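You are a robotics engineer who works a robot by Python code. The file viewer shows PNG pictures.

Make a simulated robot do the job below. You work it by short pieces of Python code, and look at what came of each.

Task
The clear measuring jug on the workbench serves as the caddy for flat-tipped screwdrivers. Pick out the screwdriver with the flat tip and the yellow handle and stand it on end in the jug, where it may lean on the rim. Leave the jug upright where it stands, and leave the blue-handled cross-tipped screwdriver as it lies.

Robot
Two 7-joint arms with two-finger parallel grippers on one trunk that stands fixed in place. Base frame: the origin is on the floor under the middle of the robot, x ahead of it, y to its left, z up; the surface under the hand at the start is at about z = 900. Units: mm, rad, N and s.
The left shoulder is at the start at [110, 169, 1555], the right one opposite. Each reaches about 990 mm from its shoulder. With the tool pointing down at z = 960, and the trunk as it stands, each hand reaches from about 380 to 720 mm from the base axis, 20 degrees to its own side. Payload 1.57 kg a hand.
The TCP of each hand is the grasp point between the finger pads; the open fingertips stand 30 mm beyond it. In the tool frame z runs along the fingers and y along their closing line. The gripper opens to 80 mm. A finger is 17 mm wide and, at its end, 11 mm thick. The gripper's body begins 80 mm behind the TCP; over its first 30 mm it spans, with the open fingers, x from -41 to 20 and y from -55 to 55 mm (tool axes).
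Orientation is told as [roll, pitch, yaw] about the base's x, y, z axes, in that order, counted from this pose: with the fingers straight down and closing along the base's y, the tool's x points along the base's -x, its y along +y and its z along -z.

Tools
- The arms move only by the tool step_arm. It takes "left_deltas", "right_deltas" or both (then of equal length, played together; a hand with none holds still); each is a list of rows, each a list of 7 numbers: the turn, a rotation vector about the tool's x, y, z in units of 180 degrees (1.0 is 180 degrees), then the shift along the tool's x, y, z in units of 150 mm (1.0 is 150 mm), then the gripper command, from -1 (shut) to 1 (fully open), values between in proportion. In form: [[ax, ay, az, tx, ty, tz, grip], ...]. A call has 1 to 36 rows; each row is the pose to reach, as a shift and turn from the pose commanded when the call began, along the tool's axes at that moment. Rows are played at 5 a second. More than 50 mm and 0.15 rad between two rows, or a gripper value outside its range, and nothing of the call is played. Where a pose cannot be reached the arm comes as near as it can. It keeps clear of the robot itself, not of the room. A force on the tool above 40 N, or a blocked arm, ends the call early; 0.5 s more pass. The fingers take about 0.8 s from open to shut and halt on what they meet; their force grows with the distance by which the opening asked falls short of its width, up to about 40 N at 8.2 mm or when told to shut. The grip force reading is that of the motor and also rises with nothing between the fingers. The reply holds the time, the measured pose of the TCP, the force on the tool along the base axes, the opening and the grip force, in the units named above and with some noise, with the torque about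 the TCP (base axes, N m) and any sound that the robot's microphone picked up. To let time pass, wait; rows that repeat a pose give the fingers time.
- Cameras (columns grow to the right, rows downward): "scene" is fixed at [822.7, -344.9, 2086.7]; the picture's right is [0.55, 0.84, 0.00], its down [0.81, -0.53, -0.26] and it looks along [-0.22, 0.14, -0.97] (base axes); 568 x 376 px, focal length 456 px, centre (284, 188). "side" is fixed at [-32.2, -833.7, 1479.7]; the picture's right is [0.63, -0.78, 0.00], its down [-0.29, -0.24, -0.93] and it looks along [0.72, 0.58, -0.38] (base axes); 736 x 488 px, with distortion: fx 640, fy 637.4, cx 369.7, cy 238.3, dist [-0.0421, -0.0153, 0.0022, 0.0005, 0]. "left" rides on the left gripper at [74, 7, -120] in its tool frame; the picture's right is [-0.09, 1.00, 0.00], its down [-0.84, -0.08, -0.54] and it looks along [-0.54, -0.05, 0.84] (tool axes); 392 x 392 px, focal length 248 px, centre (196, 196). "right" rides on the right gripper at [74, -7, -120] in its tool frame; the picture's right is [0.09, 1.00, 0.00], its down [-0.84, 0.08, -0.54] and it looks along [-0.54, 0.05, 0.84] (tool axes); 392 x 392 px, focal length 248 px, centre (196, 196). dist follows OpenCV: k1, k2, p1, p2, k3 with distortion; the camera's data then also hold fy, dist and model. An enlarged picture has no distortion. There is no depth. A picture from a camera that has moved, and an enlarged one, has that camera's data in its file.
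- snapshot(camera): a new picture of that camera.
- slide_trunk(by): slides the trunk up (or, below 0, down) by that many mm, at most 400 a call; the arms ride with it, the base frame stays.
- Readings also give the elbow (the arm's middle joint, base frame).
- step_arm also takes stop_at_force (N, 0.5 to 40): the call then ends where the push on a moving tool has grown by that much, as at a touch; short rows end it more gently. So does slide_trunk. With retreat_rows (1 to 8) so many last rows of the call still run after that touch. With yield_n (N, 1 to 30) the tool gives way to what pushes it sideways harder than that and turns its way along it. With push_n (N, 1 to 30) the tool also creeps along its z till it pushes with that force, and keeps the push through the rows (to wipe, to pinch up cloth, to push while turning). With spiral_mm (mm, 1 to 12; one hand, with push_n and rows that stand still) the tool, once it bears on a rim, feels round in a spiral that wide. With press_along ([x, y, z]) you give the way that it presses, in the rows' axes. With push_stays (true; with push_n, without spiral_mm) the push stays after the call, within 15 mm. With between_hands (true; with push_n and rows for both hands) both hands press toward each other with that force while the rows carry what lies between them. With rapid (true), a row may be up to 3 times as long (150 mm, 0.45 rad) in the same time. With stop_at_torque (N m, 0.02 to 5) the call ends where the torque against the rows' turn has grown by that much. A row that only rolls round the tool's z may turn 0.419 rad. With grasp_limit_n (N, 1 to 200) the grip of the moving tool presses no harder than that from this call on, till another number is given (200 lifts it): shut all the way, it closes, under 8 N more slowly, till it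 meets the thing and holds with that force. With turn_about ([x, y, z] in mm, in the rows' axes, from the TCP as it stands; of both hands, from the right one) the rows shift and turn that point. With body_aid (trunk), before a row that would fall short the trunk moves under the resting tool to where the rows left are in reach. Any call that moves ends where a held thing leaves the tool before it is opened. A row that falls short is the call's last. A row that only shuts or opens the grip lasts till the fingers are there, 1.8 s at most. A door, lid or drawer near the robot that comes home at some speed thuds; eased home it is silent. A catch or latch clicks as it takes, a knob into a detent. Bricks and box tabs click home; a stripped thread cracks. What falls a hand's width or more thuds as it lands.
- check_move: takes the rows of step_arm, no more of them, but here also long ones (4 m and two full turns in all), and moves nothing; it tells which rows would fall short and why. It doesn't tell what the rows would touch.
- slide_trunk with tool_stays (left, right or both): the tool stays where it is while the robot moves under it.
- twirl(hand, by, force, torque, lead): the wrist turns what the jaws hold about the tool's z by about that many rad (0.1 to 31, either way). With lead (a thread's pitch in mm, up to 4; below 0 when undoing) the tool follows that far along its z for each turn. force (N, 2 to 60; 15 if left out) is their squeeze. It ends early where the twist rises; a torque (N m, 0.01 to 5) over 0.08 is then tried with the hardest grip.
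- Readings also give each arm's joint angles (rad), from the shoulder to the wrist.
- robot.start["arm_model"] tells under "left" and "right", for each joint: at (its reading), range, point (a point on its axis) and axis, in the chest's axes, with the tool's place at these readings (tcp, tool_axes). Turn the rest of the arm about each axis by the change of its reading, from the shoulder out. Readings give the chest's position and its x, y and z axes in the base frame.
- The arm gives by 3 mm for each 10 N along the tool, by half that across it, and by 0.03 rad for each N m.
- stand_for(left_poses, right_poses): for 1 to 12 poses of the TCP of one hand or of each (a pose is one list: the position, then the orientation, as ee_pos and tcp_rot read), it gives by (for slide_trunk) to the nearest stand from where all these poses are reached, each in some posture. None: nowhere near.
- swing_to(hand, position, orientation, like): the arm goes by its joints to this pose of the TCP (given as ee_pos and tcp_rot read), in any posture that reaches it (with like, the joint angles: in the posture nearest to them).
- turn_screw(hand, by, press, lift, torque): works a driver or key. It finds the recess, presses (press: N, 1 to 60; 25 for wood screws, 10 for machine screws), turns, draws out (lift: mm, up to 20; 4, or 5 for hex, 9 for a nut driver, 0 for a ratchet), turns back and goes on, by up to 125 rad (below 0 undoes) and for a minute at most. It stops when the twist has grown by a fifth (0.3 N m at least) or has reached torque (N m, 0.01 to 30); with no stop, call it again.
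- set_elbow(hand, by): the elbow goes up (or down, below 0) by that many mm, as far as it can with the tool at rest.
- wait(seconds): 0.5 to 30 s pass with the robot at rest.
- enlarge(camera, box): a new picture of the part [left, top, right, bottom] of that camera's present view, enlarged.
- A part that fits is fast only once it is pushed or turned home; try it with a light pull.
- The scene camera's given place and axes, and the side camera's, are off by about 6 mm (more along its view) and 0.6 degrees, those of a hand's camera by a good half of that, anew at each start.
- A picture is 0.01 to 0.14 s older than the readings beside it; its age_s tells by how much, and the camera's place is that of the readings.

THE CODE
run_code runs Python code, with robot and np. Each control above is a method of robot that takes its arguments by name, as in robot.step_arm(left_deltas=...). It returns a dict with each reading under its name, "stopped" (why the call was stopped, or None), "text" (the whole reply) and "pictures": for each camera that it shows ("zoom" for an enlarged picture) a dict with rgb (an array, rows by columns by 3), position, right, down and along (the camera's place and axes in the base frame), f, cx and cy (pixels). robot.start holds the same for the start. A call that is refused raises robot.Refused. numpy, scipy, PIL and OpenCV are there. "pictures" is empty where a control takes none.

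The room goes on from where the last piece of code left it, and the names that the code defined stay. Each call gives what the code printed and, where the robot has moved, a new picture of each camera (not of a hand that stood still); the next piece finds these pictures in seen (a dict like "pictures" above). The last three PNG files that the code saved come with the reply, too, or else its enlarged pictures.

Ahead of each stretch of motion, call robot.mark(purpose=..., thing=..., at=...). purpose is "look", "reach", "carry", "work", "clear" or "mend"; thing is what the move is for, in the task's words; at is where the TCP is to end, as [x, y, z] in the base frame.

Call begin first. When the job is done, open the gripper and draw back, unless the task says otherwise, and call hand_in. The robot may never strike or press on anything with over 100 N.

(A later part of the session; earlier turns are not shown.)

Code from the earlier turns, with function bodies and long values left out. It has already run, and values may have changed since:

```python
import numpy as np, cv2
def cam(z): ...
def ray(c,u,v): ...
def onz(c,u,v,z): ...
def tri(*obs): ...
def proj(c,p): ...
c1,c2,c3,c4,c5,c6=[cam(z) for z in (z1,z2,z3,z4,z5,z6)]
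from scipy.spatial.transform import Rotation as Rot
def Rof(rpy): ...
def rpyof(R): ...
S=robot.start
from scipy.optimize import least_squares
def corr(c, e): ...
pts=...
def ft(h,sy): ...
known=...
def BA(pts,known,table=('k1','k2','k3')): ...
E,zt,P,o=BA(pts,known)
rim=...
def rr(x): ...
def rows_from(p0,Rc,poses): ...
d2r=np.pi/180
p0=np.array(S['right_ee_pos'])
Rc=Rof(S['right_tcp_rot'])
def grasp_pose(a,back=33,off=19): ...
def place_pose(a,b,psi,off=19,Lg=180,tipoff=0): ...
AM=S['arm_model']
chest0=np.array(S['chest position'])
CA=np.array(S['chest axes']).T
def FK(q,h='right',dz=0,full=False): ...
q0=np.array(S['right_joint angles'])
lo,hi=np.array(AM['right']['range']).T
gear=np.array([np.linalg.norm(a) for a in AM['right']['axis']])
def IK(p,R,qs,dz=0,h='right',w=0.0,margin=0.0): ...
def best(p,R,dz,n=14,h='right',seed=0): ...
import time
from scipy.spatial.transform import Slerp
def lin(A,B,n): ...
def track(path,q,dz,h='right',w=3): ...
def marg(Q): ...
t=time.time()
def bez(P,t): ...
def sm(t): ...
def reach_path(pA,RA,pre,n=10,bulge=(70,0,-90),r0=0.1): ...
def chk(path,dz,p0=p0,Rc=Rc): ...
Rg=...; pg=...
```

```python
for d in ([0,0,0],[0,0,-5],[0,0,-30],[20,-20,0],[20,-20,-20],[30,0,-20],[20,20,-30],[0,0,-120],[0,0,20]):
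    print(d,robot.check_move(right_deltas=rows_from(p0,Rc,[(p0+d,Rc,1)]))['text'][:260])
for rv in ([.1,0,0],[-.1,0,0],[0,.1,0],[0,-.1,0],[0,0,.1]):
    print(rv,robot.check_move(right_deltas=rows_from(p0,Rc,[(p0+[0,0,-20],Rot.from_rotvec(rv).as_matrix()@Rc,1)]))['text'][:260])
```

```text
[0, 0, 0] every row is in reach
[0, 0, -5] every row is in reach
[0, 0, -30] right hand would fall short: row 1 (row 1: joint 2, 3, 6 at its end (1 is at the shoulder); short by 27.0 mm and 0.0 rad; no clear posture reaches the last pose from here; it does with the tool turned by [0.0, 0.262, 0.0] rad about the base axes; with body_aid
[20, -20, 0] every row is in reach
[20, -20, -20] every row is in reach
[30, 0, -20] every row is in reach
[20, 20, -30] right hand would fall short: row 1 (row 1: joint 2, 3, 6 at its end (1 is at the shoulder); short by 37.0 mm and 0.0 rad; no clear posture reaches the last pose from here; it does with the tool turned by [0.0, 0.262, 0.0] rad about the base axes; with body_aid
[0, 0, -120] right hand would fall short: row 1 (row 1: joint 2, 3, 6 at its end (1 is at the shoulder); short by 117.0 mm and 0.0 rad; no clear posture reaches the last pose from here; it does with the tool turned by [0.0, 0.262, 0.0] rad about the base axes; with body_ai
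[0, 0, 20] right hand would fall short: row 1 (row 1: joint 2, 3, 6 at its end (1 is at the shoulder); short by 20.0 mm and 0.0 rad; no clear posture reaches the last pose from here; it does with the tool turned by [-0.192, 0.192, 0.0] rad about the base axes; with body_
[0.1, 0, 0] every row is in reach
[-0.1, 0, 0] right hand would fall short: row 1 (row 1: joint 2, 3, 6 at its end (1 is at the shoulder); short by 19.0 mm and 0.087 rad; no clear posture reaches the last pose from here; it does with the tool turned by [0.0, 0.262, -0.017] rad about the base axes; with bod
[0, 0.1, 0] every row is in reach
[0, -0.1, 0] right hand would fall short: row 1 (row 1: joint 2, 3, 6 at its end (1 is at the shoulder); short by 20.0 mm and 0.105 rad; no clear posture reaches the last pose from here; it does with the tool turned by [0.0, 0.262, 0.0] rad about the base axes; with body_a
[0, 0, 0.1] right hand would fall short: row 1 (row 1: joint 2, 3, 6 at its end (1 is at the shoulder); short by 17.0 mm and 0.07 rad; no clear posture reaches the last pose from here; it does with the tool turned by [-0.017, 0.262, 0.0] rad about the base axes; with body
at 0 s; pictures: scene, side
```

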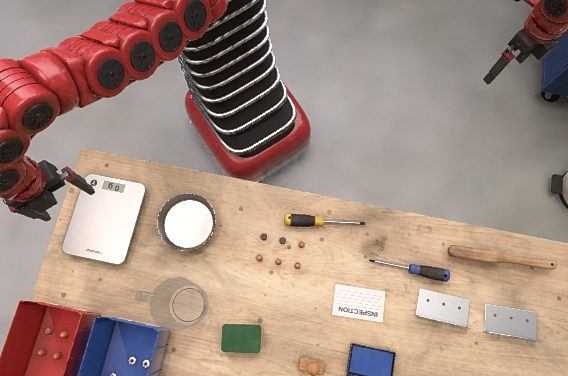

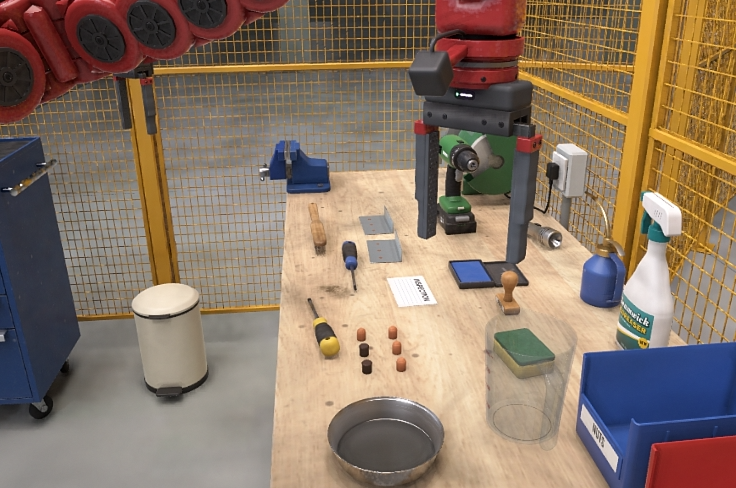

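```python
def IKm(p,R,qs,dz,wm=6,w=1):
    # IK that prefers mid-range joints
    mid=(lo+hi)/2;half=(hi-lo)/2
    def r(q):
        pp,RR=FK(q,'right',dz)
        return np.concatenate([pp-p,300*cv2.Rodrigues(R.T@RR)[0].ravel(),w*(q-qs)*gear,wm*((q-mid)/half)**3])
    o=least_squares(r,np.clip(qs,lo+1e-3,hi-1e-3),bounds=(lo,hi),max_nfev=80)
    return IK(p,R,o.x,dz)
def jpath(qa,qb,A,B,dz,n):
    pa,Ra=FK(qa,dz=dz);pb,Rb=FK(qb,dz=dz);out=[]
    for k in range(1,n+1):
        t=k/n;p,R=FK(qa+(qb-qa)*t,dz=dz)
        p=p+(A[0]-pa)*(1-t)+(B[0]-pb)*t
        e=Rot.from_matrix(A[1]@Ra.T).as_rotvec()*(1-t)+Rot.from_matrix(B[1]@Rb.T).as_rotvec()*t
        out.append((p,Rot.from_rotvec(e).as_matrix()@R))
    return out
for dz in (-50,-80,-110):
  for a in (20,30):
    pg,Rg=grasp_pose(a)
    pre=(pg-Rg[:,2]*90,Rg)
    qp,e=IKm(*pre,q0,dz)
    path=jpath(q0,qp,(p0+[0,0,dz],Rc),pre,dz,10)
    if dz==-80: print([ (p.round(0).tolist()) for p,R in path])
    path+=lin(pre,(pg,Rg),2)
    print('dz',dz,'a',a,qp.round(2),round(e,1),chk(path,dz)[:230])
    for psi in (100,120):
        pp,Rp=place_pose(a,15,psi); pu,Ru=place_pose(a,15,psi);pu=pu+[0,0,170]
        up=(pg+[0,0,80],Rg)
        path2=path+lin((pg,Rg),up,2)+lin(up,(pu,Ru),12)+lin((pu,Ru),(pp,Rp),4)
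        print('      psi',psi,chk(path2,dz)[:230])
```

```text
dz -50 a 20 [-0.25  0.53  0.4  -0.19  0.46 -0.28 -1.81] 0.0 every row is in reach
      psi 100 every row is in reach
      psi 120 every row is in reach
dz -50 a 30 [-0.19  0.5   0.47 -0.22  0.78 -0.3  -2.28] 0.0 right hand would fall short: row 3, 4, 5, 6, 7, 8, 9, 10, 11, 12 (row 3: joint 3, 6 at its end (1 is at the shoulder); short by 45.0 mm and 0.14 rad; another posture of the arm reaches the last pose; with body_aid the robot looks 
      psi 100 right hand would fall short: row 3, 4, 5, 6, 7, 8, 9, 10, 11, 12, 13, 14, 15, 16, 17, 18, 19 (row 3: joint 3, 6 at its end (1 is at the shoulder); short by 45.0 mm and 0.14 rad; another posture of the arm reaches the last pose; wi
      psi 120 right hand would fall short: row 3, 4, 5, 6, 7, 8, 9, 10, 11, 12, 13, 14, 15, 16, 17, 18, 19 (row 3: joint 3, 6 at its end (1 is at the shoulder); short by 45.0 mm and 0.14 rad; another posture of the arm reaches the last pose; wi
[[475.0, -553.0, 1188.0], [514.0, -530.0, 1168.0], [550.0, -500.0, 1147.0], [580.0, -464.0, 1126.0], [603.0, -424.0, 1105.0], [620.0, -380.0, 1085.0], [630.0, -336.0, 1067.0], [633.0, -293.0, 1050.0], [629.0, -252.0, 1035.0], [620.0, -214.0, 1021.0]]
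dz -80 a 20 [-0.25  0.56  0.4  -0.2   0.34 -0.29 -1.72] 0.0 right hand would fall short: row 5, 6, 7, 8, 9, 10, 11, 12 (row 5: joint 3, 6 at its end (1 is at the shoulder); short by 49.0 mm and 0.105 rad; another posture of the arm reaches the last pose; with body_aid the robot looks for a
      psi 100 right hand would fall short: row 5, 6, 7, 8, 9, 10, 11, 12, 13, 14, 15, 16, 17, 18 (row 5: joint 3, 6 at its end (1 is at the shoulder); short by 49.0 mm and 0.105 rad; another posture of the arm reaches the last pose; with body_a
      psi 120 right hand would fall short: row 5, 6, 7, 8, 9, 10, 11, 12, 13, 14, 15, 16, 17, 18, 19 (row 5: joint 3, 6 at its end (1 is at the shoulder); short by 49.0 mm and 0.105 rad; another posture of the arm reaches the last pose; with bo
[[474.0, -550.0, 1183.0], [511.0, -525.0, 1158.0], [544.0, -492.0, 1133.0], [571.0, -454.0, 1110.0], [592.0, -412.0, 1089.0], [607.0, -370.0, 1071.0], [616.0, -329.0, 1055.0], [619.0, -291.0, 1040.0], [617.0, -257.0, 1026.0], [610.0, -228.0, 1013.0]]
dz -80 a 30 [-0.18  0.54  0.47 -0.23  0.65 -0.29 -2.18] 0.0 right hand would fall short: row 3, 4, 5, 6, 7, 8, 9, 10, 11, 12 (row 3: joint 3, 6 at its end (1 is at the shoulder); short by 50.0 mm and 0.157 rad; another posture of the arm reaches the last pose; with body_aid the robot looks
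      psi 100 right hand would fall short: row 3, 4, 5, 6, 7, 8, 9, 10, 11, 12, 13, 14, 15, 16, 17, 18, 19 (row 3: joint 3, 6 at its end (1 is at the shoulder); short by 50.0 mm and 0.157 rad; another posture of the arm reaches the last pose; w
      psi 120 right hand would fall short: row 3, 4, 5, 6, 7, 8, 9, 10, 11, 12, 13, 14, 15, 16, 17, 18, 19 (row 3: joint 3, 6 at its end (1 is at the shoulder); short by 50.0 mm and 0.157 rad; another posture of the arm reaches the last pose; w
dz -110 a 20 [-0.24  0.6   0.39 -0.21  0.25 -0.29 -1.63] 0.0 right hand would fall short: row 5, 6, 7, 8, 9, 10, 11, 12 (row 5: joint 3, 6 at its end (1 is at the shoulder); short by 47.0 mm and 0.105 rad; another posture of the arm reaches the last pose; with body_aid the robot looks for a
      psi 100 right hand would fall short: row 5, 6, 7, 8, 9, 10, 11, 12, 13, 14, 15, 16, 17, 18 (row 5: joint 3, 6 at its end (1 is at the shoulder); short by 47.0 mm and 0.105 rad; another posture of the arm reaches the last pose; with body_a
      psi 120 right hand would fall short: row 5, 6, 7, 8, 9, 10, 11, 12, 13, 14, 15, 16, 17, 18 (row 5: joint 3, 6 at its end (1 is at the shoulder); short by 47.0 mm and 0.105 rad; another posture of the arm reaches the last pose; with body_a
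dz -110 a 30 [-0.16  0.58  0.46 -0.24  0.53 -0.29 -2.07] 0.0 right hand would fall short: row 3, 4, 5, 6, 7, 8, 9, 10, 11, 12 (row 3: joint 3, 6 at its end (1 is at the shoulder); short by 49.0 mm and 0.157 rad; another posture of the arm reaches the last pose; with body_aid the robot looks
      psi 100 right hand would fall short: row 3, 4, 5, 6, 7, 8, 9, 10, 11, 12, 13, 14, 15, 16, 17, 18, 19 (row 3: joint 3, 6 at its end (1 is at the shoulder); short by 49.0 mm and 0.157 rad; another posture of the arm reaches the last pose; w
      psi 120 right hand would fall short: row 3, 4, 5, 6, 7, 8, 9, 10, 11, 12, 13, 14, 15, 16, 17, 18, 19 (row 3: joint 3, 6 at its end (1 is at the shoulder); short by 49.0 mm and 0.157 rad; another posture of the arm reaches the last pose; w
at 0 s; pictures: scene, side
```

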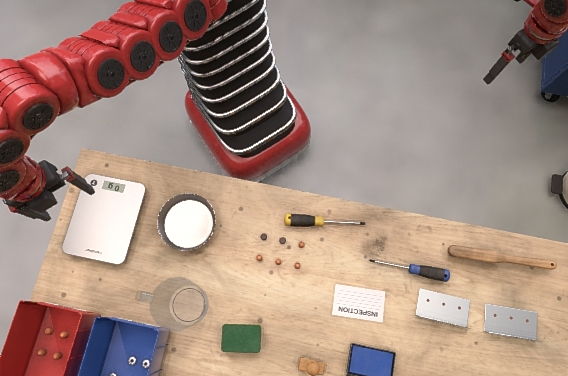

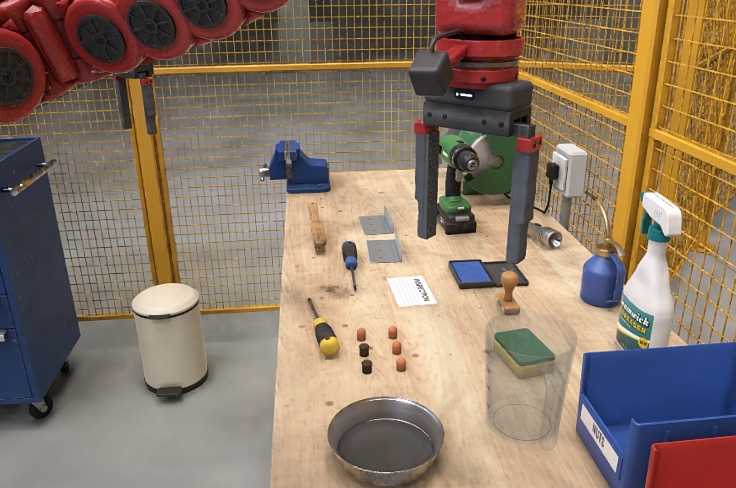

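```python
def reach2(pA,RA,a,pre,n=14,c1=(150,10,-30),c2=(40,-110,40)):
    out=[]
    for k in range(1,n+1):
        t=k/n
        p=bez([pA,pA+np.array(c1),pre[0]+np.array(c2),pre[0]],t)
        out.append((p,Rof([0,-a*d2r*sm((t-.25)/.75),54*d2r*sm((t-.05)/.95)])))
    return out
for dz in (0,-30,-60,-90):
  for a in (20,25,30):
    pg,Rg=grasp_pose(a)
    pre=(pg-Rg[:,2]*90,Rg)
    path=reach2(p0+[0,0,dz],Rc,a,pre)+lin(pre,(pg,Rg),2)
    Q,Er=track(path,q0,dz)
    pp,Rp=place_pose(a,15,110); pu,Ru=place_pose(a,15,110);pu=pu+[0,0,170]
    up=(pg+[0,0,80],Rg)
    path2=path+lin((pg,Rg),up,2)+lin(up,(pu,Ru),12)+lin((pu,Ru),(pp,Rp),4)
    print('dz',dz,'a',a,Er.max().round(1),Q[-1].round(2),'|',chk(path2,dz)[:200],'|',chk(path+[(pg-[0,0,20],Rg)],dz)[:40])
print([p.round(0).tolist() for p,R in path])
```

```text
dz 0 a 20 0.1 [-0.43  0.32  0.42 -0.03  0.89 -0.36 -1.7 ] | right hand would fall short: row 8, 9, 10, 11, 12, 13, 14, 15, 19, 20, 21, 22 (row 8: joint 2, 3 at its end (1 is at the shoulder); short by 32.0 mm and 0.087 rad; another posture of the arm reaches t | right hand would fall short: row 8, 9, 1
dz 0 a 25 0.1 [-0.39  0.32  0.43 -0.05  1.05 -0.36 -1.88] | every row is in reach | every row is in reach
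dz 0 a 30 0.1 [-0.35  0.31  0.42 -0.07  1.19 -0.36 -2.05] | every row is in reach | every row is in reach
dz -30 a 20 0.0 [-0.47  0.36  0.47 -0.06  0.85 -0.36 -1.77] | every row is in reach | every row is in reach
dz -30 a 25 0.0 [-0.43  0.36  0.47 -0.09  0.99 -0.36 -1.96] | right hand would fall short: row 8, 9, 10, 11 (row 8: joint 3, 6 at its end (1 is at the shoulder); short by 27.0 mm and 0.087 rad; another posture of the arm reaches the last pose; with body_aid the  | right hand would fall short: row 8, 9, 1
dz -30 a 30 0.0 [-0.38  0.35  0.47 -0.11  1.14 -0.36 -2.13] | right hand would fall short: row 7, 8, 9, 10, 11, 12, 13, 14, 15, 16 (row 7: joint 3, 6 at its end (1 is at the shoulder); short by 4.0 mm and 0.017 rad; another posture of the arm reaches the last po | right hand would fall short: row 7, 8, 9
dz -60 a 20 0.0 [-0.49  0.4   0.49 -0.09  0.76 -0.36 -1.8 ] | right hand would fall short: row 8, 9, 10, 11, 12, 13, 14, 15, 16, 17, 18, 19, 20 (row 8: joint 3, 6 at its end (1 is at the shoulder); short by 10.0 mm and 0.035 rad; another posture of the arm reach | right hand would fall short: row 8, 9, 1
dz -60 a 25 0.0 [-0.44  0.4   0.49 -0.12  0.9  -0.35 -1.98] | right hand would fall short: row 8, 9, 10, 11, 12, 13, 14, 15, 16, 17, 18, 19, 20, 21 (row 8: joint 3, 6 at its end (1 is at the shoulder); short by 33.0 mm and 0.105 rad; another posture of the arm r | right hand would fall short: row 8, 9, 1
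dz -60 a 30 0.0 [-0.39  0.39  0.49 -0.14  1.05 -0.36 -2.16] | right hand would fall short: row 7, 8, 9, 10, 11, 12, 13, 14, 15, 16, 17, 18, 19, 20, 21, 22 (row 7: joint 3, 6 at its end (1 is at the shoulder); short by 8.0 mm and 0.035 rad; another posture of the | right hand would fall short: row 7, 8, 9
dz -90 a 20 0.0 [-0.51  0.44  0.52 -0.11  0.65 -0.36 -1.79] | right hand would fall short: row 8, 9, 10, 11, 12, 13, 14, 15, 16, 17, 18, 19, 20, 21, 22 (row 8: joint 3, 6 at its end (1 is at the shoulder); short by 16.0 mm and 0.052 rad; another posture of the a | right hand would fall short: row 8, 9, 1
dz -90 a 25 0.0 [-0.46  0.44  0.52 -0.13  0.79 -0.35 -1.97] | right hand would fall short: row 8, 9, 10, 11, 12, 13, 14, 15, 16, 17, 18, 19, 20, 21, 22 (row 8: joint 3, 6 at its end (1 is at the shoulder); short by 32.0 mm and 0.105 rad; another posture of the a | right hand would fall short: row 8, 9, 1
dz -90 a 30 0.0 [-0.41  0.43  0.52 -0.15  0.93 -0.35 -2.14] | right hand would fall short: row 7, 8, 9, 10, 11, 12, 13, 14, 15, 16, 17, 18, 19, 20, 21, 22 (row 7: joint 3, 6 at its end (1 is at the shoulder); short by 6.0 mm and 0.017 rad; another posture of the | right hand would fall short: row 7, 8, 9
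[[464.0, -562.0, 1190.0], [492.0, -551.0, 1180.0], [518.0, -535.0, 1168.0], [541.0, -515.0, 1155.0], [561.0, -491.0, 1140.0], [578.0, -464.0, 1125.0], [593.0, -435.0, 1109.0], [605.0, -404.0, 1093.0], [613.0, -373.0, 1077.0], [619.0, -341.0, 1062.0], [621.0, -310.0, 1047.0], [621.0, -281.0, 1034.0], [617.0, -253.0, 1023.0], [610.0, -228.0, 1013.0], [623.0, -210.0, 974.0], [637.0, -191.0, 935.0]]
at 0 s; pictures: scene, side
```

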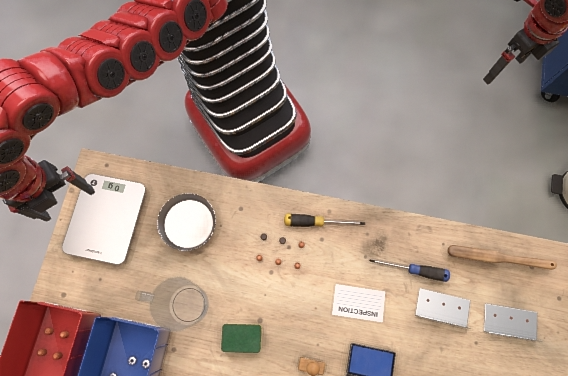

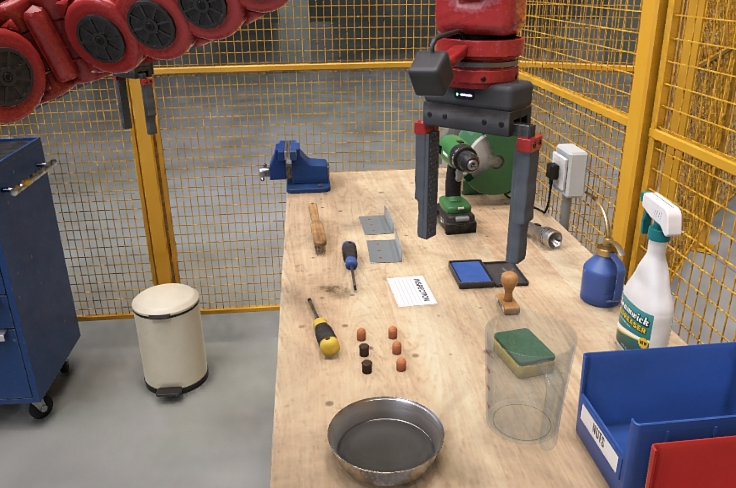

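```python
a=30
pg,Rg=grasp_pose(a)
pre=(pg-Rg[:,2]*85,Rg)
def resample(fun,n):
    ts=np.linspace(0,1,201);Ps=[fun(t) for t in ts]
    d=[0]+[max(np.linalg.norm(B[0]-A[0])/50,np.linalg.norm(cv2.Rodrigues(A[1].T@B[1])[0])/.15) for A,B in zip(Ps[:-1],Ps[1:])]
    L=np.cumsum(d);u=np.arange(1,n+1)/n
    u=.45*u+.55*sm(u)
    return [fun(np.interp(x*L[-1],L,ts)) for x in u]
def steps(p,R,path):
    L=[(p,R)]+[x[:2] for x in path]
    return max(np.linalg.norm(B[0]-A[0]) for A,B in zip(L[:-1],L[1:])),max(np.linalg.norm(cv2.Rodrigues(A[1].T@B[1])[0]) for A,B in zip(L[:-1],L[1:]))
def f1(t): return bez([p0,p0+[170,10,-30],pre[0]+[50,-110,50],pre[0]],t),Rof([0,-a*d2r*sm((t-.25)/.75),54*d2r*sm((t-.05)/.95)])
path=resample(f1,18)
gw=lambda w: w/40-1
rows=rows_from(p0,Rc,[(p,R,1+(gw(58)-1)*sm((k-4)/10)) for k,(p,R) in enumerate(path)])
print(steps(p0,Rc,path),[p.round(0).tolist() for p,R in path])
ck=robot.check_move(right_deltas=rows)['text'];print(ck)
if ck.startswith('every'):
    robot.mark(purpose='reach',thing='yellow-handled flat-tipped screwdriver',at=[float(x) for x in pg])
    r=robot.step_arm(right_deltas=rows);print(r['text'])
    cur=path[-1]
```

```text
(np.float64(37.40674821037551), np.float64(0.11223483743802201)) [[449.0, -565.0, 1284.0], [468.0, -562.0, 1279.0], [490.0, -555.0, 1270.0], [513.0, -543.0, 1257.0], [536.0, -528.0, 1242.0], [557.0, -509.0, 1223.0], [575.0, -487.0, 1202.0], [591.0, -462.0, 1180.0], [604.0, -436.0, 1157.0], [614.0, -409.0, 1135.0], [622.0, -381.0, 1113.0], [626.0, -354.0, 1091.0], [629.0, -327.0, 1071.0], [629.0, -301.0, 1053.0], [626.0, -278.0, 1037.0], [622.0, -257.0, 1025.0], [617.0, -239.0, 1015.0], [612.0, -226.0, 1009.0]]
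every row is in reach
time: 5.9
left_ee_pos: [660.7, 335.6, 1232.6]
left_tcp_rot: [0.001, -0.001, 0.0]
left_contact_force: [0.0, 0.3, 0.4]
left_torque: [-0.01, 0.0, -0.02]
left_gripper_width: 80.2
left_finger_force: 0.0
left_joint angles: [0.988, 0.602, -0.452, 0.051, 0.197, -0.639, -0.03]
left_elbow: [461.9, 331.5, 1476.4]
right_ee_pos: [608.0, -224.2, 1008.4]
right_tcp_rot: [-0.003, -0.522, 0.944]
right_contact_force: [-0.3, 0.3, -0.6]
right_torque: [-0.01, 0.01, 0.0]
right_gripper_width: 58.1
right_finger_force: 0.1
right_joint angles: [-0.049, 0.152, 0.45, 0.351, 1.292, -0.539, -0.944]
right_elbow: [337.2, -327.4, 1203.5]
right joints allow a turn about the tool's z of: [4.014, -1.92]
trunk travel left (down, up): [-868.0, 22.0]
chest position: [4.0, -0.4, 1468.5]
chest axes: [[1.0, 0.0, -0.0029], [0.0, 1.0, -0.0002], [0.0029, 0.0002, 1.0]]
at 6 s; pictures: scene, right, side
```

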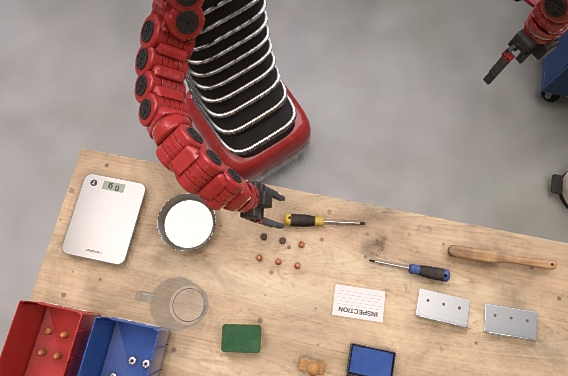

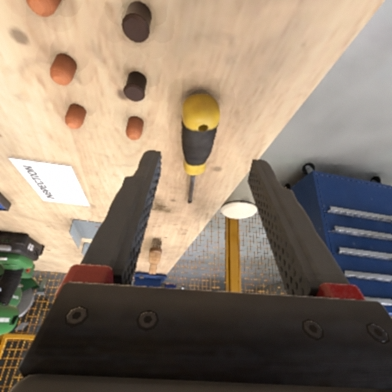

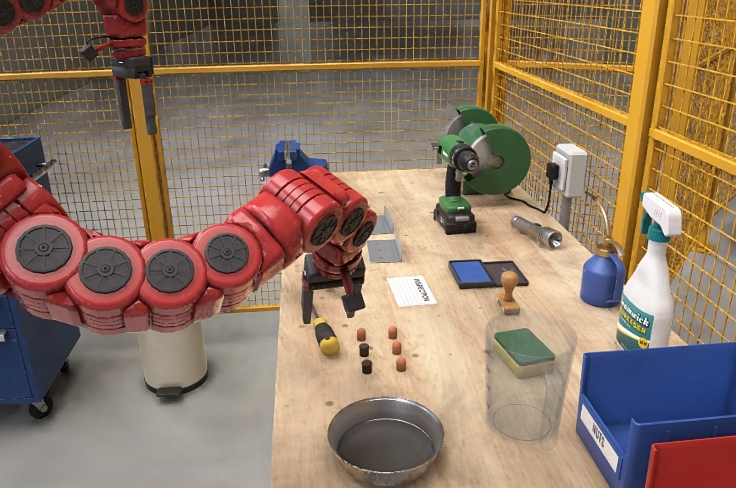

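```python
zd=robot.enlarge(camera='right',box=[110,65,280,235])
ze=robot.enlarge(camera='scene',box=[240,180,340,246])
zf=robot.enlarge(camera='side',box=[280,280,400,370])
cd,ce,cf=cam(zd),cam(ze),cam(zf)
print(zd['text'])
print({a_:b for a_,b in cd.items() if a_!='rgb'})
Cd=corr(cd,E[2])
for n in P: print(n,proj(Cd,P[n]).round(1),proj(cd,P[n]).round(1))
pm=np.array(r['right_ee_pos']);Rm=Rof(r['right_tcp_rot'])
for sy in(-1,1):
    q=pm+Rm@np.array([0,sy*(29+5.5),30]); print(q.round(1),proj(corr(ce,E[0]),q).round(1),proj(corr(cf,E[1]),q).round(1))
    for sx in (-8.5,8.5):
        q=pm+Rm@np.array([sx,sy*29,30]); print('   ',proj(Cd,q).round(1),proj(cd,q).round(1))
```

```text
2.31 times; it has an f, cx and cy of its own
{'position': array([ 541. , -328.9, 1076.9]), 'right': array([-0.853,  0.52 , -0.048]), 'down': array([0.203, 0.414, 0.887]), 'along': array([ 0.481,  0.747, -0.459]), 'f': 572.3, 'cx': 198.3, 'cy': 302.1, 'age_s': 0.071}
tip [180.2 323.4] [173.4 322.7]
hole [208.6 155.7] [197.8 154. ]
k1 [244.3 246.8] [236.4 245.6]
k2 [102.8 214.7] [ 94.2 213.7]
k3 [143.1 317.6] [136.3 317. ]
ring [17094.5 17938.9] [14224.3 14700. ]
[ 644.8 -232.4  982.5] [236.7 265.8] [417.  193.6]
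    [113.1 252.5] [100.6 250.9]
    [113.8 199.3] [100.6 197.5]
[ 588.9 -191.9  982.3] [243.3 111.4] [187.5 225.6]
    [305.  268.4] [293.2 266.6]
    [316.4 217. ] [303.9 214.9]
at 6 s; pictures: 120_zoom.png, 121_zoom.png, 122_zoom.png
```

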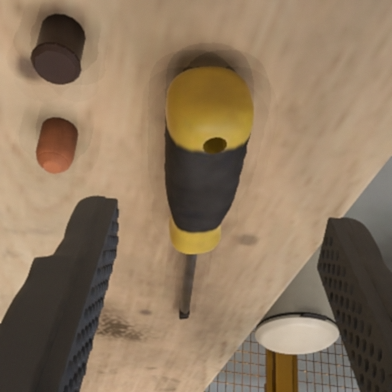

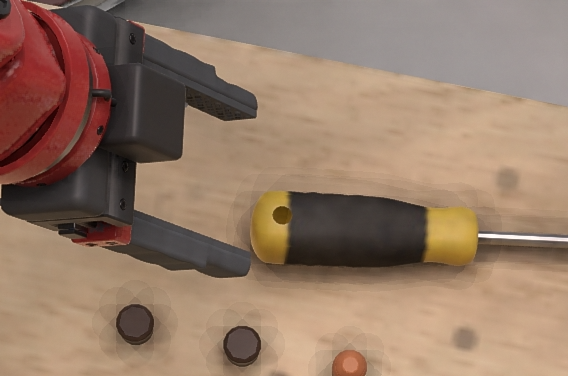

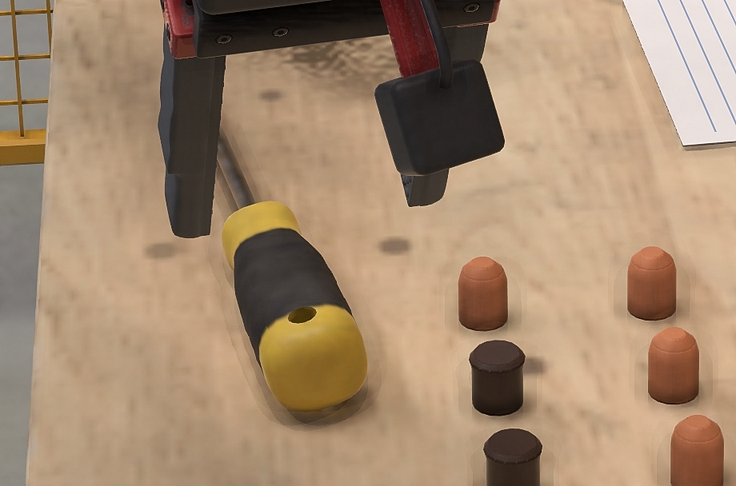

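```python
pts['tip'].append(('right',cd,184,317));pts['hole'].append(('right',cd,215,145));pts['k1'].append(('right',cd,248,239));pts['k3'].append(('right',cd,145,312))
known2=known+[('right',cd,pm+Rm@np.array([8.5,0,30]),223,209),
  ('scene',ce,pm+Rm@np.array([-8.5,-34.5,30]),250,263),('scene',ce,pm+Rm@np.array([-8.5,34.5,30]),257,106),
  ('side',cf,pm+Rm@np.array([0,-34.5,30]),423,198),('side',cf,pm+Rm@np.array([0,34.5,30]),190,230)]
E,zt,P,o=BA(pts,known2)
print(E,zt,P,o.cost,np.abs(o.fun).max())
C1,C2=corr(c1,E[0]),corr(c2,E[0]);C3,C4=corr(c3,E[1]),corr(c4,E[1]);C5,C6,Cd=corr(c5,E[2]),corr(c6,E[2]),corr(cd,E[2])
rim={0:(C2,rim[0][1]),1:(C4,rim[1][1]),2:(C5,rim[2][1])}
o2=least_squares(rr,[675,-530,1045,57],loss='soft_l1');print('rim',o2.x)
za_=zt+16.5
print('butt',onz(C1,52,187,za_),'mid',onz(C1,125,190,za_),'root',onz(C1,279,198,za_-4))
print('handle mid from hand cam',onz(Cd,208,130,za_),tri((C1,279,198),(Cd,192,243),(C6,266,252)))
print('top of handle edge',tri((C1,90,188),(Cd,207,152)))
print(robot.snapshot(camera='right')['text'])
```

```text
[[ 1.03  -4.57  -1.623  0.004  0.002  0.006]
 [ 1.139 -3.582  1.525  0.002 -0.006  0.007]
 [-4.761  1.616  0.317  0.002 -0.003 -0.007]] 902.1685495358768 {'tip': array([748.33 , -36.753, 906.854]), 'hole': array([ 629.438, -197.482,  933.426]), 'k1': array([668.044, -96.169, 902.155]), 'k2': array([ 719.225, -155.614,  902.196]), 'k3': array([773.117, -47.356, 902.158]), 'ring': array([ 670.425, -529.889,  902.765])} 17.417783042590536 2.1639076202291614
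rim [ 670.033 -529.463 1047.882   59.159]
butt [ 623.75  -210.593  918.669] mid [ 643.508 -183.397  918.669] root [ 685.333 -125.791  914.669]
handle mid from hand cam [ 635.554 -192.816  918.669] (array([ 685.3, -125.4,  918.5]), [1.2, 2.3, 3.0])
top of handle edge (array([ 634.7, -196.8,  932.5]), [1.7, 1.7])
taken
at 6 s; pictures: none, as the robot has not moved
```

```python
butt=np.array([623.7,-210.6,918.]);J=np.array([670.1,-529.6,905.])
pg,Rg=grasp_pose(30,back=33,off=20.4);print(pg)
qn=np.array(r['right_joint angles'])
down=lin((pm,Rm),(pg,Rg),3)
Q,Er=track(down,qn,0);print(Q[-1].round(2),Er.max())
for psi in (75,90,105,120,135):
    pp,Rp=place_pose(30,15,psi,off=20.4); pu=pp+[0,0,170]
    up=(pg+[0,0,80],Rg)
    path=down+lin((pg,Rg),up,2)+lin(up,(pu,Rp),14)+lin((pu,Rp),(pp,Rp),4)
    Q,Er=track(path,qn,0)
    print(psi,Er.max().round(1),Q[-5].round(2),Q[-1].round(2),marg(Q).min(0).round(2),chk(path,0,pm,Rm)[:200])
    print('    ',[x.round(0).tolist() for x in FK(Q[-1],full=True)[2][2:]])
```

```text
[ 637.102 -192.154  935.667]
[-0.17  0.17  0.34  0.28  1.04 -0.48 -1.04] 0.031320893387678336
75 43.0 [ 0.21  0.49  0.01  0.11 -0.81 -0.6  -1.82] [ 0.19  0.39  0.03  0.12 -0.74 -0.52 -1.62] [2.02 0.46 0.07 1.17 1.62 0.   1.19] right hand would fall short: row 18, 19, 20, 21, 22, 23 (row 18: the arm can't take that pose from this posture; short by 33.0 mm and 0.105 rad; no clear posture reaches the last pose from here; it do
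     [[286.0, -239.0, 1367.0], [501.0, -294.0, 1309.0], [556.0, -308.0, 1314.0], [653.0, -399.0, 1257.0], [646.0, -440.0, 1215.0]]
90 19.3 [ 0.11  0.48  0.1   0.15 -0.72 -0.57 -2.11] [ 0.2   0.38  0.04  0.13 -0.72 -0.47 -1.82] [2.04 0.5  0.06 1.17 1.62 0.   0.88] right hand would fall short: row 23 (row 23: the arm can't take that pose from this posture; short by 8.0 mm and 0.0 rad; the last pose is in reach with the trunk moved by -50.0 mm; with body_aid the 
     [[285.0, -240.0, 1365.0], [498.0, -298.0, 1304.0], [553.0, -313.0, 1309.0], [648.0, -404.0, 1250.0], [651.0, -446.0, 1208.0]]
105 0.2 [-0.13  0.42  0.35  0.25 -0.35 -0.58 -2.49] [ 0.09  0.35  0.15  0.18 -0.5  -0.45 -2.15] [2.06 0.68 0.06 1.17 1.62 0.   0.51] every row is in reach
     [[287.0, -219.0, 1356.0], [485.0, -304.0, 1279.0], [538.0, -322.0, 1292.0], [639.0, -414.0, 1245.0], [650.0, -455.0, 1203.0]]
120 0.0 [-0.15  0.38  0.47  0.31  0.04 -0.6  -2.67] [-0.04  0.29  0.33  0.27 -0.07 -0.46 -2.45] [2.11 0.81 0.07 1.17 1.62 0.   0.34] every row is in reach
     [[281.0, -197.0, 1341.0], [445.0, -329.0, 1250.0], [495.0, -344.0, 1274.0], [610.0, -426.0, 1245.0], [631.0, -463.0, 1203.0]]
135 0.0 [-0.07  0.35  0.51  0.34  0.37 -0.6  -2.81] [ 0.01  0.26  0.38  0.31  0.23 -0.46 -2.69] [2.21 0.87 0.11 1.17 1.62 0.   0.2 ] every row is in reach
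     [[273.0, -206.0, 1334.0], [413.0, -361.0, 1241.0], [461.0, -375.0, 1269.0], [585.0, -445.0, 1245.0], [615.0, -475.0, 1203.0]]
at 6 s; pictures: scene, side
```

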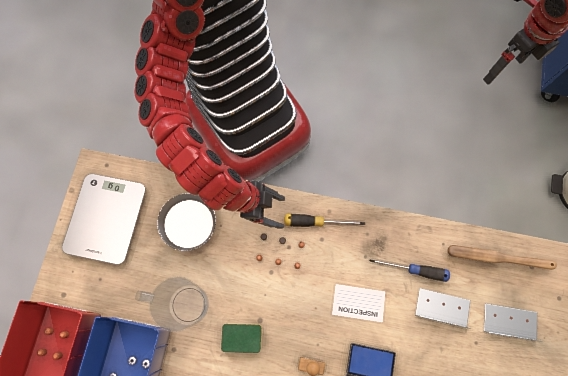

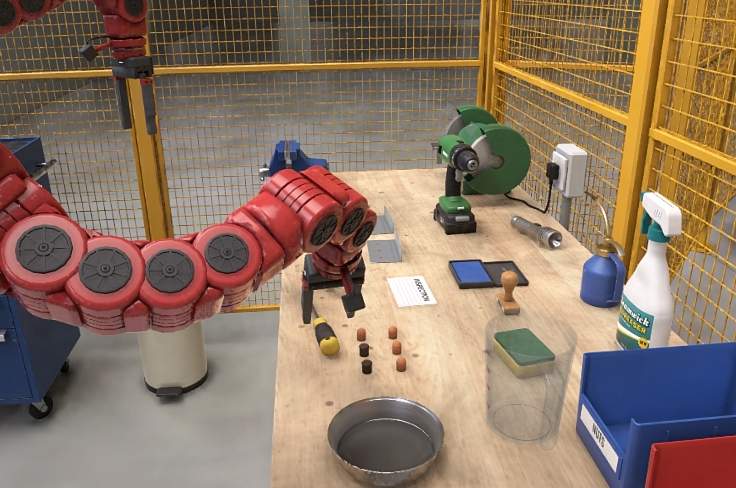

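```python
path=resample(lambda t:(pm+(pg-pm)*t,Slerp([0,1],Rot.from_matrix([Rm,Rg]))(t).as_matrix()),8)
robot.mark(purpose='reach',thing='yellow-handled flat-tipped screwdriver',at=[float(x) for x in pg])
r=robot.step_arm(right_deltas=rows_from(pm,Rm,[(p,R,gw(58)) for p,R in path]));print(r['text'])
```

```text
time: 8.0
left_ee_pos: [660.8, 335.9, 1232.5]
left_tcp_rot: [-0.001, -0.001, 0.0]
left_contact_force: [-1.1, -0.1, -0.3]
left_torque: [0.01, 0.01, -0.01]
left_gripper_width: 80.2
left_finger_force: 0.0
left_joint angles: [0.99, 0.602, -0.452, 0.052, 0.197, -0.639, -0.03]
left_elbow: [461.9, 331.5, 1476.4]
right_ee_pos: [637.9, -192.9, 936.2]
right_tcp_rot: [0.003, -0.525, 0.943]
right_contact_force: [0.5, 0.0, 0.3]
right_torque: [-0.01, 0.01, 0.03]
right_gripper_width: 58.1
right_finger_force: 0.1
right_joint angles: [-0.201, 0.171, 0.375, 0.258, 1.11, -0.475, -1.114]
right_elbow: [366.5, -281.8, 1173.4]
right joints allow a turn about the tool's z of: [5.061, -1.745]
trunk travel left (down, up): [-868.0, 22.0]
chest position: [4.2, -0.1, 1468.5]
chest axes: [[1.0, 0.0, -0.0031], [0.0, 1.0, -0.0004], [0.0031, 0.0004, 1.0]]
at 8 s; pictures: scene, right, side
```

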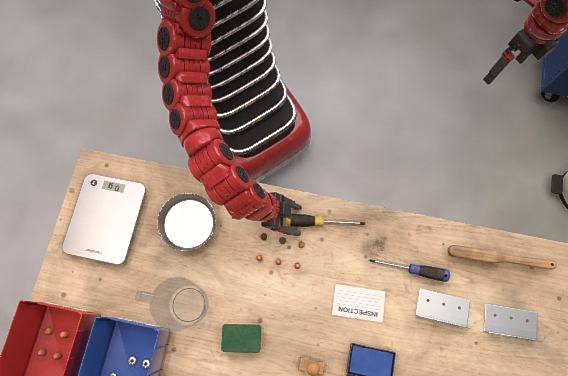

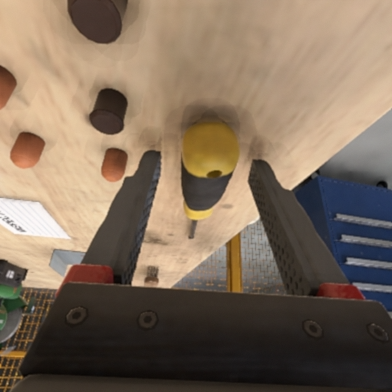

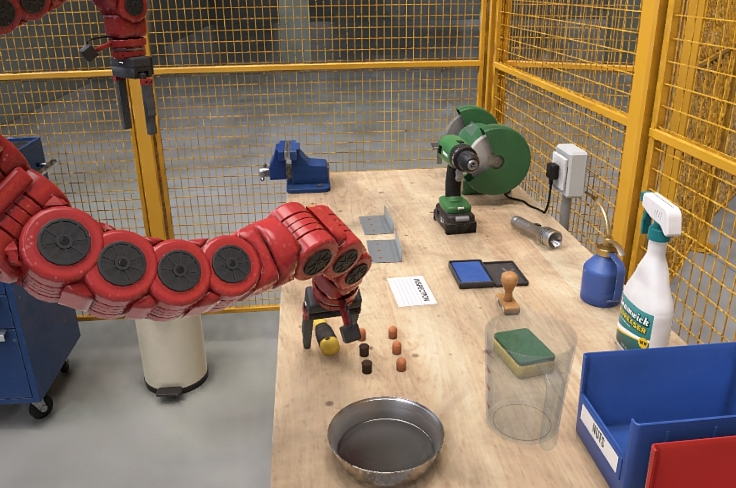

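```python
r=robot.step_arm(right_deltas=[[0,0,0,0,0,0,-1]]);print(r['text'])
zg=robot.enlarge(camera='scene',box=[270,190,370,256]);zh=robot.enlarge(camera='side',box=[280,280,400,370]);zi=robot.enlarge(camera='right',box=[130,100,290,260])
```

```text
time: 9.4
left_ee_pos: [660.9, 335.8, 1232.4]
left_tcp_rot: [-0.001, 0.001, 0.0]
left_contact_force: [0.2, -0.1, -0.9]
left_mean force: [0.07, -0.03, -0.03]
left_torque: [-0.02, 0.02, -0.03]
left_gripper_width: 80.2
left_finger_force: 0.1
left_joint angles: [0.988, 0.602, -0.452, 0.051, 0.197, -0.639, -0.03]
left_elbow: [461.9, 331.5, 1476.4]
right_ee_pos: [638.4, -193.3, 935.9]
right_tcp_rot: [0.003, -0.525, 0.942]
right_contact_force: [0.1, -0.2, 0.0]
right_mean force: [0.13, -0.01, 0.13]
right_torque: [-0.06, 0.02, 0.0]
right_gripper_width: 32.3
right_finger_force: 39.9
right_joint angles: [-0.199, 0.173, 0.374, 0.257, 1.108, -0.475, -1.121]
right_elbow: [368.9, -281.4, 1169.0]
right joints allow a turn about the tool's z of: [5.061, -1.745]
trunk travel left (down, up): [-868.0, 22.0]
chest position: [4.3, -0.2, 1468.5]
chest axes: [[1.0, 0.0, -0.0032], [0.0, 1.0, -0.0004], [0.0032, 0.0004, 1.0]]
at 9 s; pictures: scene, right, side, 133_zoom.png, 134_zoom.png, 135_zoom.png
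```

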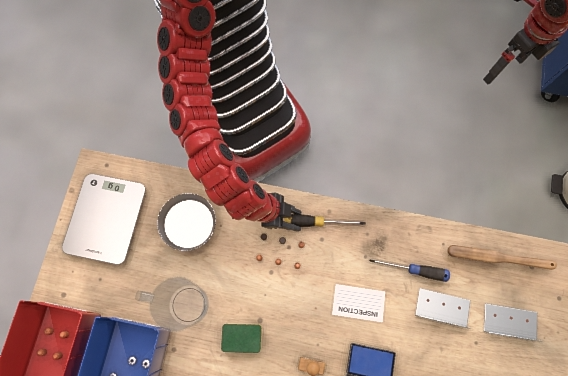

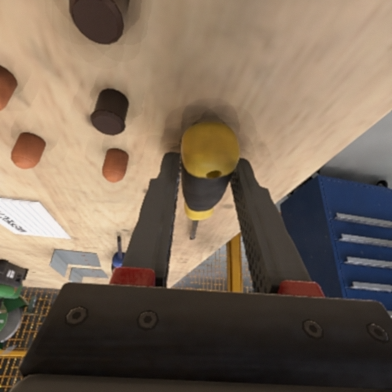

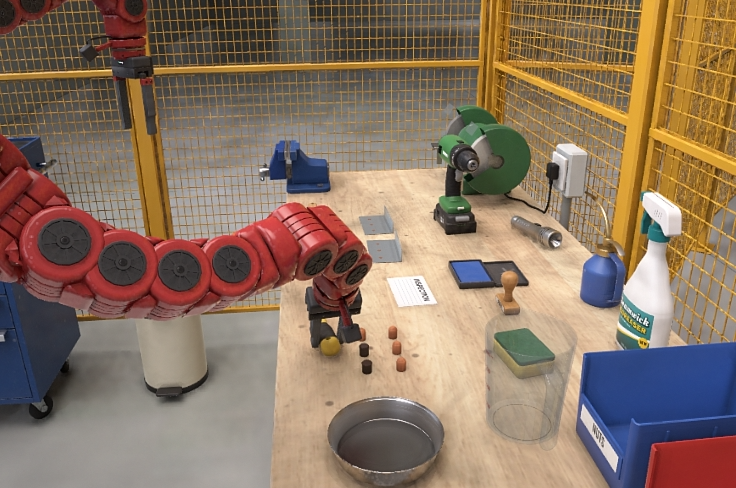

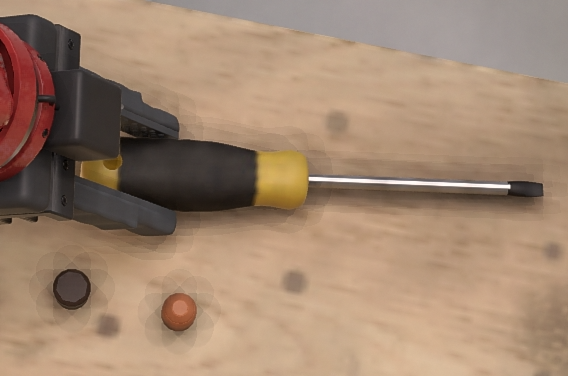

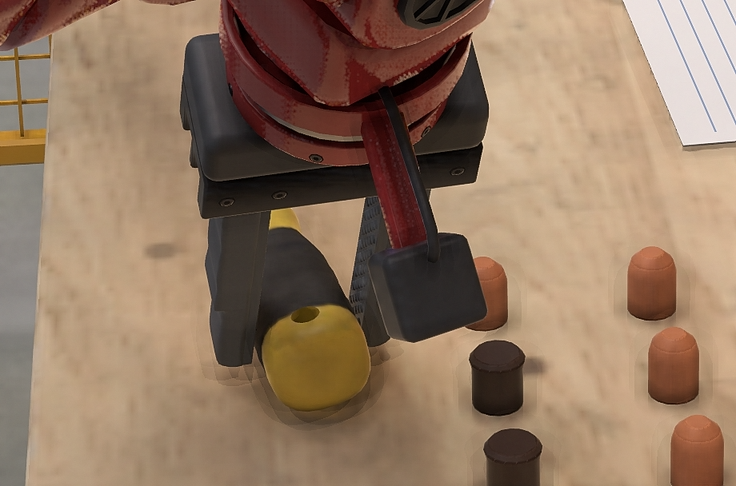

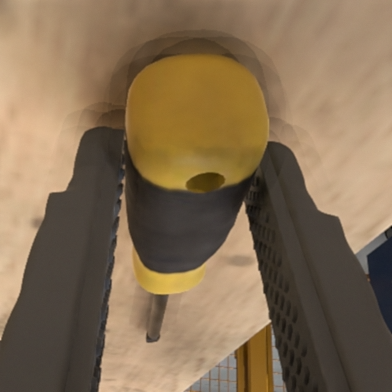

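```python
pm=np.array(r['right_ee_pos']);Rm=Rof(r['right_tcp_rot'])
Cg,Ch,Ci=corr(cam(zg),E[0]),corr(cam(zh),E[1]),corr(cam(zi),E[2])
tipw,e_=tri((Cg,543,189),(Ci,152,341));print(tipw,e_)
rootw,e_=tri((Cg,308,180),(Ci,163,275));print(rootw,e_)
tipw=np.array([tipw[0],tipw[1],tipw[2]])
buttw=np.array([624.2,-211.0,919.])
tip_t=Rm.T@(tipw-pm);butt_t=Rm.T@(buttw-pm);ax_t=(tip_t-butt_t)/np.linalg.norm(tip_t-butt_t)
print(tip_t,butt_t,ax_t,np.linalg.norm(tip_t-butt_t))
def pose_for(tipP,b,psi,tip_t,ax_t):
    el=np.arctan2(ax_t[2],-ax_t[0])
    R=Rof([0,np.pi/2-el-b*d2r,psi*d2r])
    return tipP-R@tip_t,R
th=np.linspace(0,2*np.pi,721);RIM=np.c_[J[0]+58*np.cos(th),J[1]+58*np.sin(th),np.full_like(th,1048)]
def clear(p,R,w,tip_t,ax_t):
    q=(RIM-p)@R
    d=np.abs(np.c_[q[:,0],np.abs(q[:,1])-(w/2+6),q[:,2]+25])-[8.5,6,55]
    df=np.linalg.norm(np.maximum(d,0),axis=1).min()
    v=q-tip_t;l=-(v@ax_t);rad=np.linalg.norm(v+np.outer(l,ax_t),axis=1)
    prof=np.interp(l,[0,107,108,130,150,165,200,214],[3,3,13.5,13,16,17,17,13])
    return round(df,1),round((rad-prof).min(),1),round(l[np.argmin(rad-prof)])
psi=112;h=np.array([np.cos(psi*d2r),np.sin(psi*d2r),0])
for off in (0,15,25,32,38,43):
    for b in np.arange(10,36,.5):
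        p,R=pose_for(J+h*off,b,psi,tip_t,ax_t);c=clear(p,R,46,tip_t,ax_t)
        if c[1]<3.5: print(off,b,p.round(0),np.degrees(rpyof(R)).round(0),c);break
```

```text
[748.  -35.5 907. ] [0.1, 0.1]
[ 685.5 -125.7  916.2] [0.3, 0.3]
[-151.728    3.812  121.294] [28.085  1.064  3.266] [-0.836  0.013  0.549] 215.10622957041474
0 15.0 [ 686. -558. 1097.] [  0.  42. 112.] (np.float64(20.5), np.float64(2.8), 153)
15 20.0 [ 686. -560. 1093.] [  0.  37. 112.] (np.float64(15.8), np.float64(3.0), 159)
25 23.5 [ 687. -561. 1090.] [  0.  33. 112.] (np.float64(11.8), np.float64(2.1), 164)
32 25.5 [ 687. -561. 1087.] [ -0.  31. 112.] (np.float64(9.3), np.float64(2.6), 168)
38 27.5 [ 687. -561. 1085.] [ -0.  29. 112.] (np.float64(6.6), np.float64(2.1), 171)
43 29.0 [ 687. -561. 1083.] [ -0.  28. 112.] (np.float64(4.6), np.float64(2.0), 174)
at 9 s; pictures: none, as the robot has not moved
```

```python
qn=np.array(r['right_joint angles'])
def carry(psi,c1z=120,c2=(20,130,10),bulge=25,b0=19):
    h=np.array([np.cos(psi*d2r),np.sin(psi*d2r),0])
    pu,Ru=pose_for(np.array([*(J-h*3)[:2],1078]),b0,psi,tip_t,ax_t)
    e0=rpyof(Rm);e1=rpyof(Ru)
    def f(t):
        p=bez([pm,pm+[bulge*.3,0,c1z],pu+np.array(c2)+[bulge,0,0],pu],t)
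        u=sm((t-.12)/.88)
        return p,Rof(e0+(e1-e0)*u)
    return f,pu,Ru,h
for psi in (108,115,122):
  for bulge in (0,30):
    f,pu,Ru,h=carry(psi,bulge=bulge)
    path=resample(f,20)
    pe,Re=pose_for(J+h*28,24,psi,tip_t,ax_t)
    full=path+lin((pu,Ru),(pe,Re),5)+[(pe-[0,0,8],Re),(pe-Re[:,2]*90+[0,0,40],Re)]
    Q,Er=track(full,qn,0)
    print(psi,bulge,np.round(steps(pm,Rm,path),2),Er.max().round(1),Q[19].round(2),Q[24].round(2),marg(Q).min(0).round(2),chk(full,0,pm,Rm)[:200])
for p,R in path: print(p.round(0),(p+R@tip_t).round(0),np.hypot(*((p+R@tip_t)-J)[:2]).round(0))
```

```text
108 0 [34.13  0.12] 10.3 [ 0.09  0.48  0.2   0.19 -0.4  -0.56 -2.52] [ 0.28  0.4   0.06  0.15 -0.38 -0.46 -2.28] [2.03 0.49 0.2  1.31 1.6  0.   0.48] every row is in reach
108 30 [34.37  0.12] 10.3 [ 0.32  0.47  0.02  0.23 -0.51 -0.61 -2.49] [ 0.28  0.4   0.06  0.15 -0.38 -0.46 -2.28] [2.03 0.43 0.28 1.31 1.63 0.   0.49] every row is in reach
115 0 [34.1   0.12] 4.2 [ 0.02  0.47  0.28  0.21 -0.26 -0.57 -2.67] [ 0.28  0.39  0.07  0.15 -0.32 -0.45 -2.42] [2.   0.51 0.23 1.19 1.61 0.   0.33] every row is in reach
115 30 [34.53  0.12] 4.2 [ 0.29  0.45  0.07  0.27 -0.41 -0.62 -2.65] [ 0.29  0.39  0.07  0.15 -0.33 -0.45 -2.42] [2.   0.45 0.29 1.19 1.63 0.   0.33] every row is in reach
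122 0 [34.    0.13] 0.2 [-0.01  0.46  0.34  0.23 -0.12 -0.57 -2.8 ] [ 0.18  0.37  0.18  0.18 -0.13 -0.46 -2.61] [2.13 0.52 0.24 1.15 1.61 0.   0.2 ] every row is in reach
122 30 [34.15  0.13] 0.6 [ 0.2   0.43  0.17  0.29 -0.22 -0.63 -2.77] [ 0.27  0.37  0.11  0.21 -0.2  -0.49 -2.6 ] [2.18 0.46 0.3  1.15 1.63 0.   0.23] every row is in reach
[ 640. -195.  953.] [750. -37. 924.] 499.0
[ 644. -200.  975.] [753. -43. 946.] 494.0
[ 649. -211. 1000.] [757. -52. 969.] 485.0
[ 655. -225. 1026.] [757. -64. 989.] 474.0
[ 663. -244. 1054.] [ 753.  -79. 1005.] 458.0
[ 670. -264. 1080.] [ 745.  -96. 1016.] 440.0
[ 677. -284. 1103.] [ 736. -116. 1024.] 419.0
[ 683. -304. 1124.] [ 726. -139. 1030.] 394.0
[ 689. -325. 1144.] [ 715. -166. 1036.] 367.0
[ 694. -346. 1162.] [ 705. -196. 1040.] 336.0
[ 699. -368. 1180.] [ 696. -228. 1044.] 302.0
[ 704. -390. 1196.] [ 689. -264. 1049.] 267.0
[ 707. -412. 1211.] [ 684. -300. 1053.] 230.0
[ 710. -434. 1225.] [ 681. -338. 1058.] 192.0
[ 712. -457. 1237.] [ 680. -376. 1063.] 154.0
[ 713. -480. 1248.] [ 680. -413. 1068.] 117.0
[ 712. -505. 1257.] [ 681. -451. 1073.] 80.0
[ 709. -530. 1264.] [ 680. -487. 1077.] 44.0
[ 705. -552. 1267.] [ 677. -514. 1078.] 17.0
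[ 699. -569. 1267.] [ 672. -532. 1078.] 3.0
at 9 s; pictures: scene, side
```

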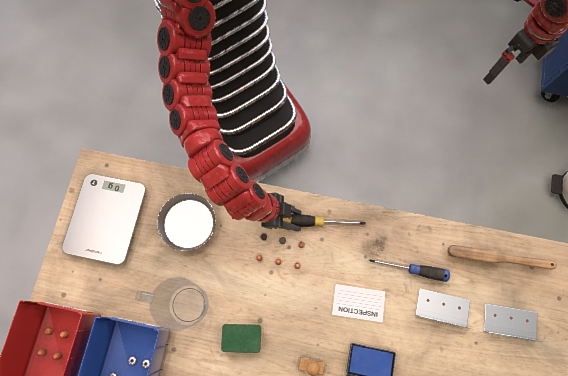

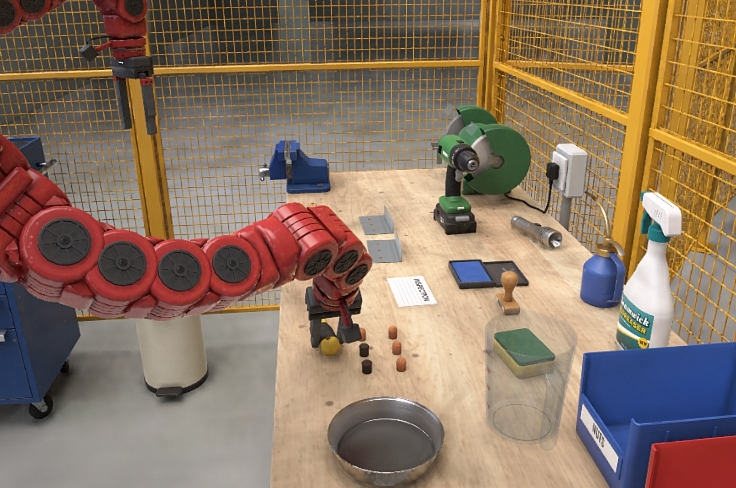

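```python
psi=118
f,pu,Ru,h=carry(psi,c1z=130,c2=(20,130,25),bulge=30)
path=resample(f,23)
rows=rows_from(pm,Rm,[(p,R,-1) for p,R in path])
ck=robot.check_move(right_deltas=rows)['text'];print(ck,steps(pm,Rm,path))
pe,Re=pose_for(J+h*28,24,psi,tip_t,ax_t)
if ck.startswith('every'):
    robot.mark(purpose='carry',thing='yellow-handled flat-tipped screwdriver',at=[float(x) for x in pe])
    r=robot.step_arm(right_deltas=rows);print(r['text']);print(pu,rpyof(Ru))
```

```text
every row is in reach (np.float64(30.866243992639355), np.float64(0.10960251683183353))
time: 15.1
left_ee_pos: [660.8, 335.2, 1232.8]
left_tcp_rot: [0.001, 0.001, 0.0]
left_contact_force: [-0.6, 0.3, 0.9]
left_torque: [-0.01, 0.01, 0.01]
left_gripper_width: 80.2
left_finger_force: 0.1
left_joint angles: [0.991, 0.581, -0.457, 0.068, 0.148, -0.648, -0.03]
left_elbow: [460.8, 327.8, 1471.3]
right_ee_pos: [698.1, -570.9, 1266.7]
right_tcp_rot: [-0.001, 0.656, 2.058]
right_contact_force: [-0.2, 0.3, -1.0]
right_torque: [0.01, -0.03, 0.0]
right_gripper_width: 32.3
right_finger_force: 39.6
right_joint angles: [0.065, 0.464, 0.286, 0.182, -0.188, -0.518, -2.712]
right_elbow: [475.3, -326.8, 1399.6]
right joints allow a turn about the tool's z of: [5.76, -0.175]
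trunk travel left (down, up): [-868.0, 22.0]
chest position: [5.6, -0.9, 1476.5]
chest axes: [[1.0, 0.0, -0.0035], [0.0, 1.0, 0.0001], [0.0035, -0.0001, 1.0]]
[ 696.382 -570.909 1266.772] [0.    0.658 2.059]
at 15 s; pictures: scene, right, side
```

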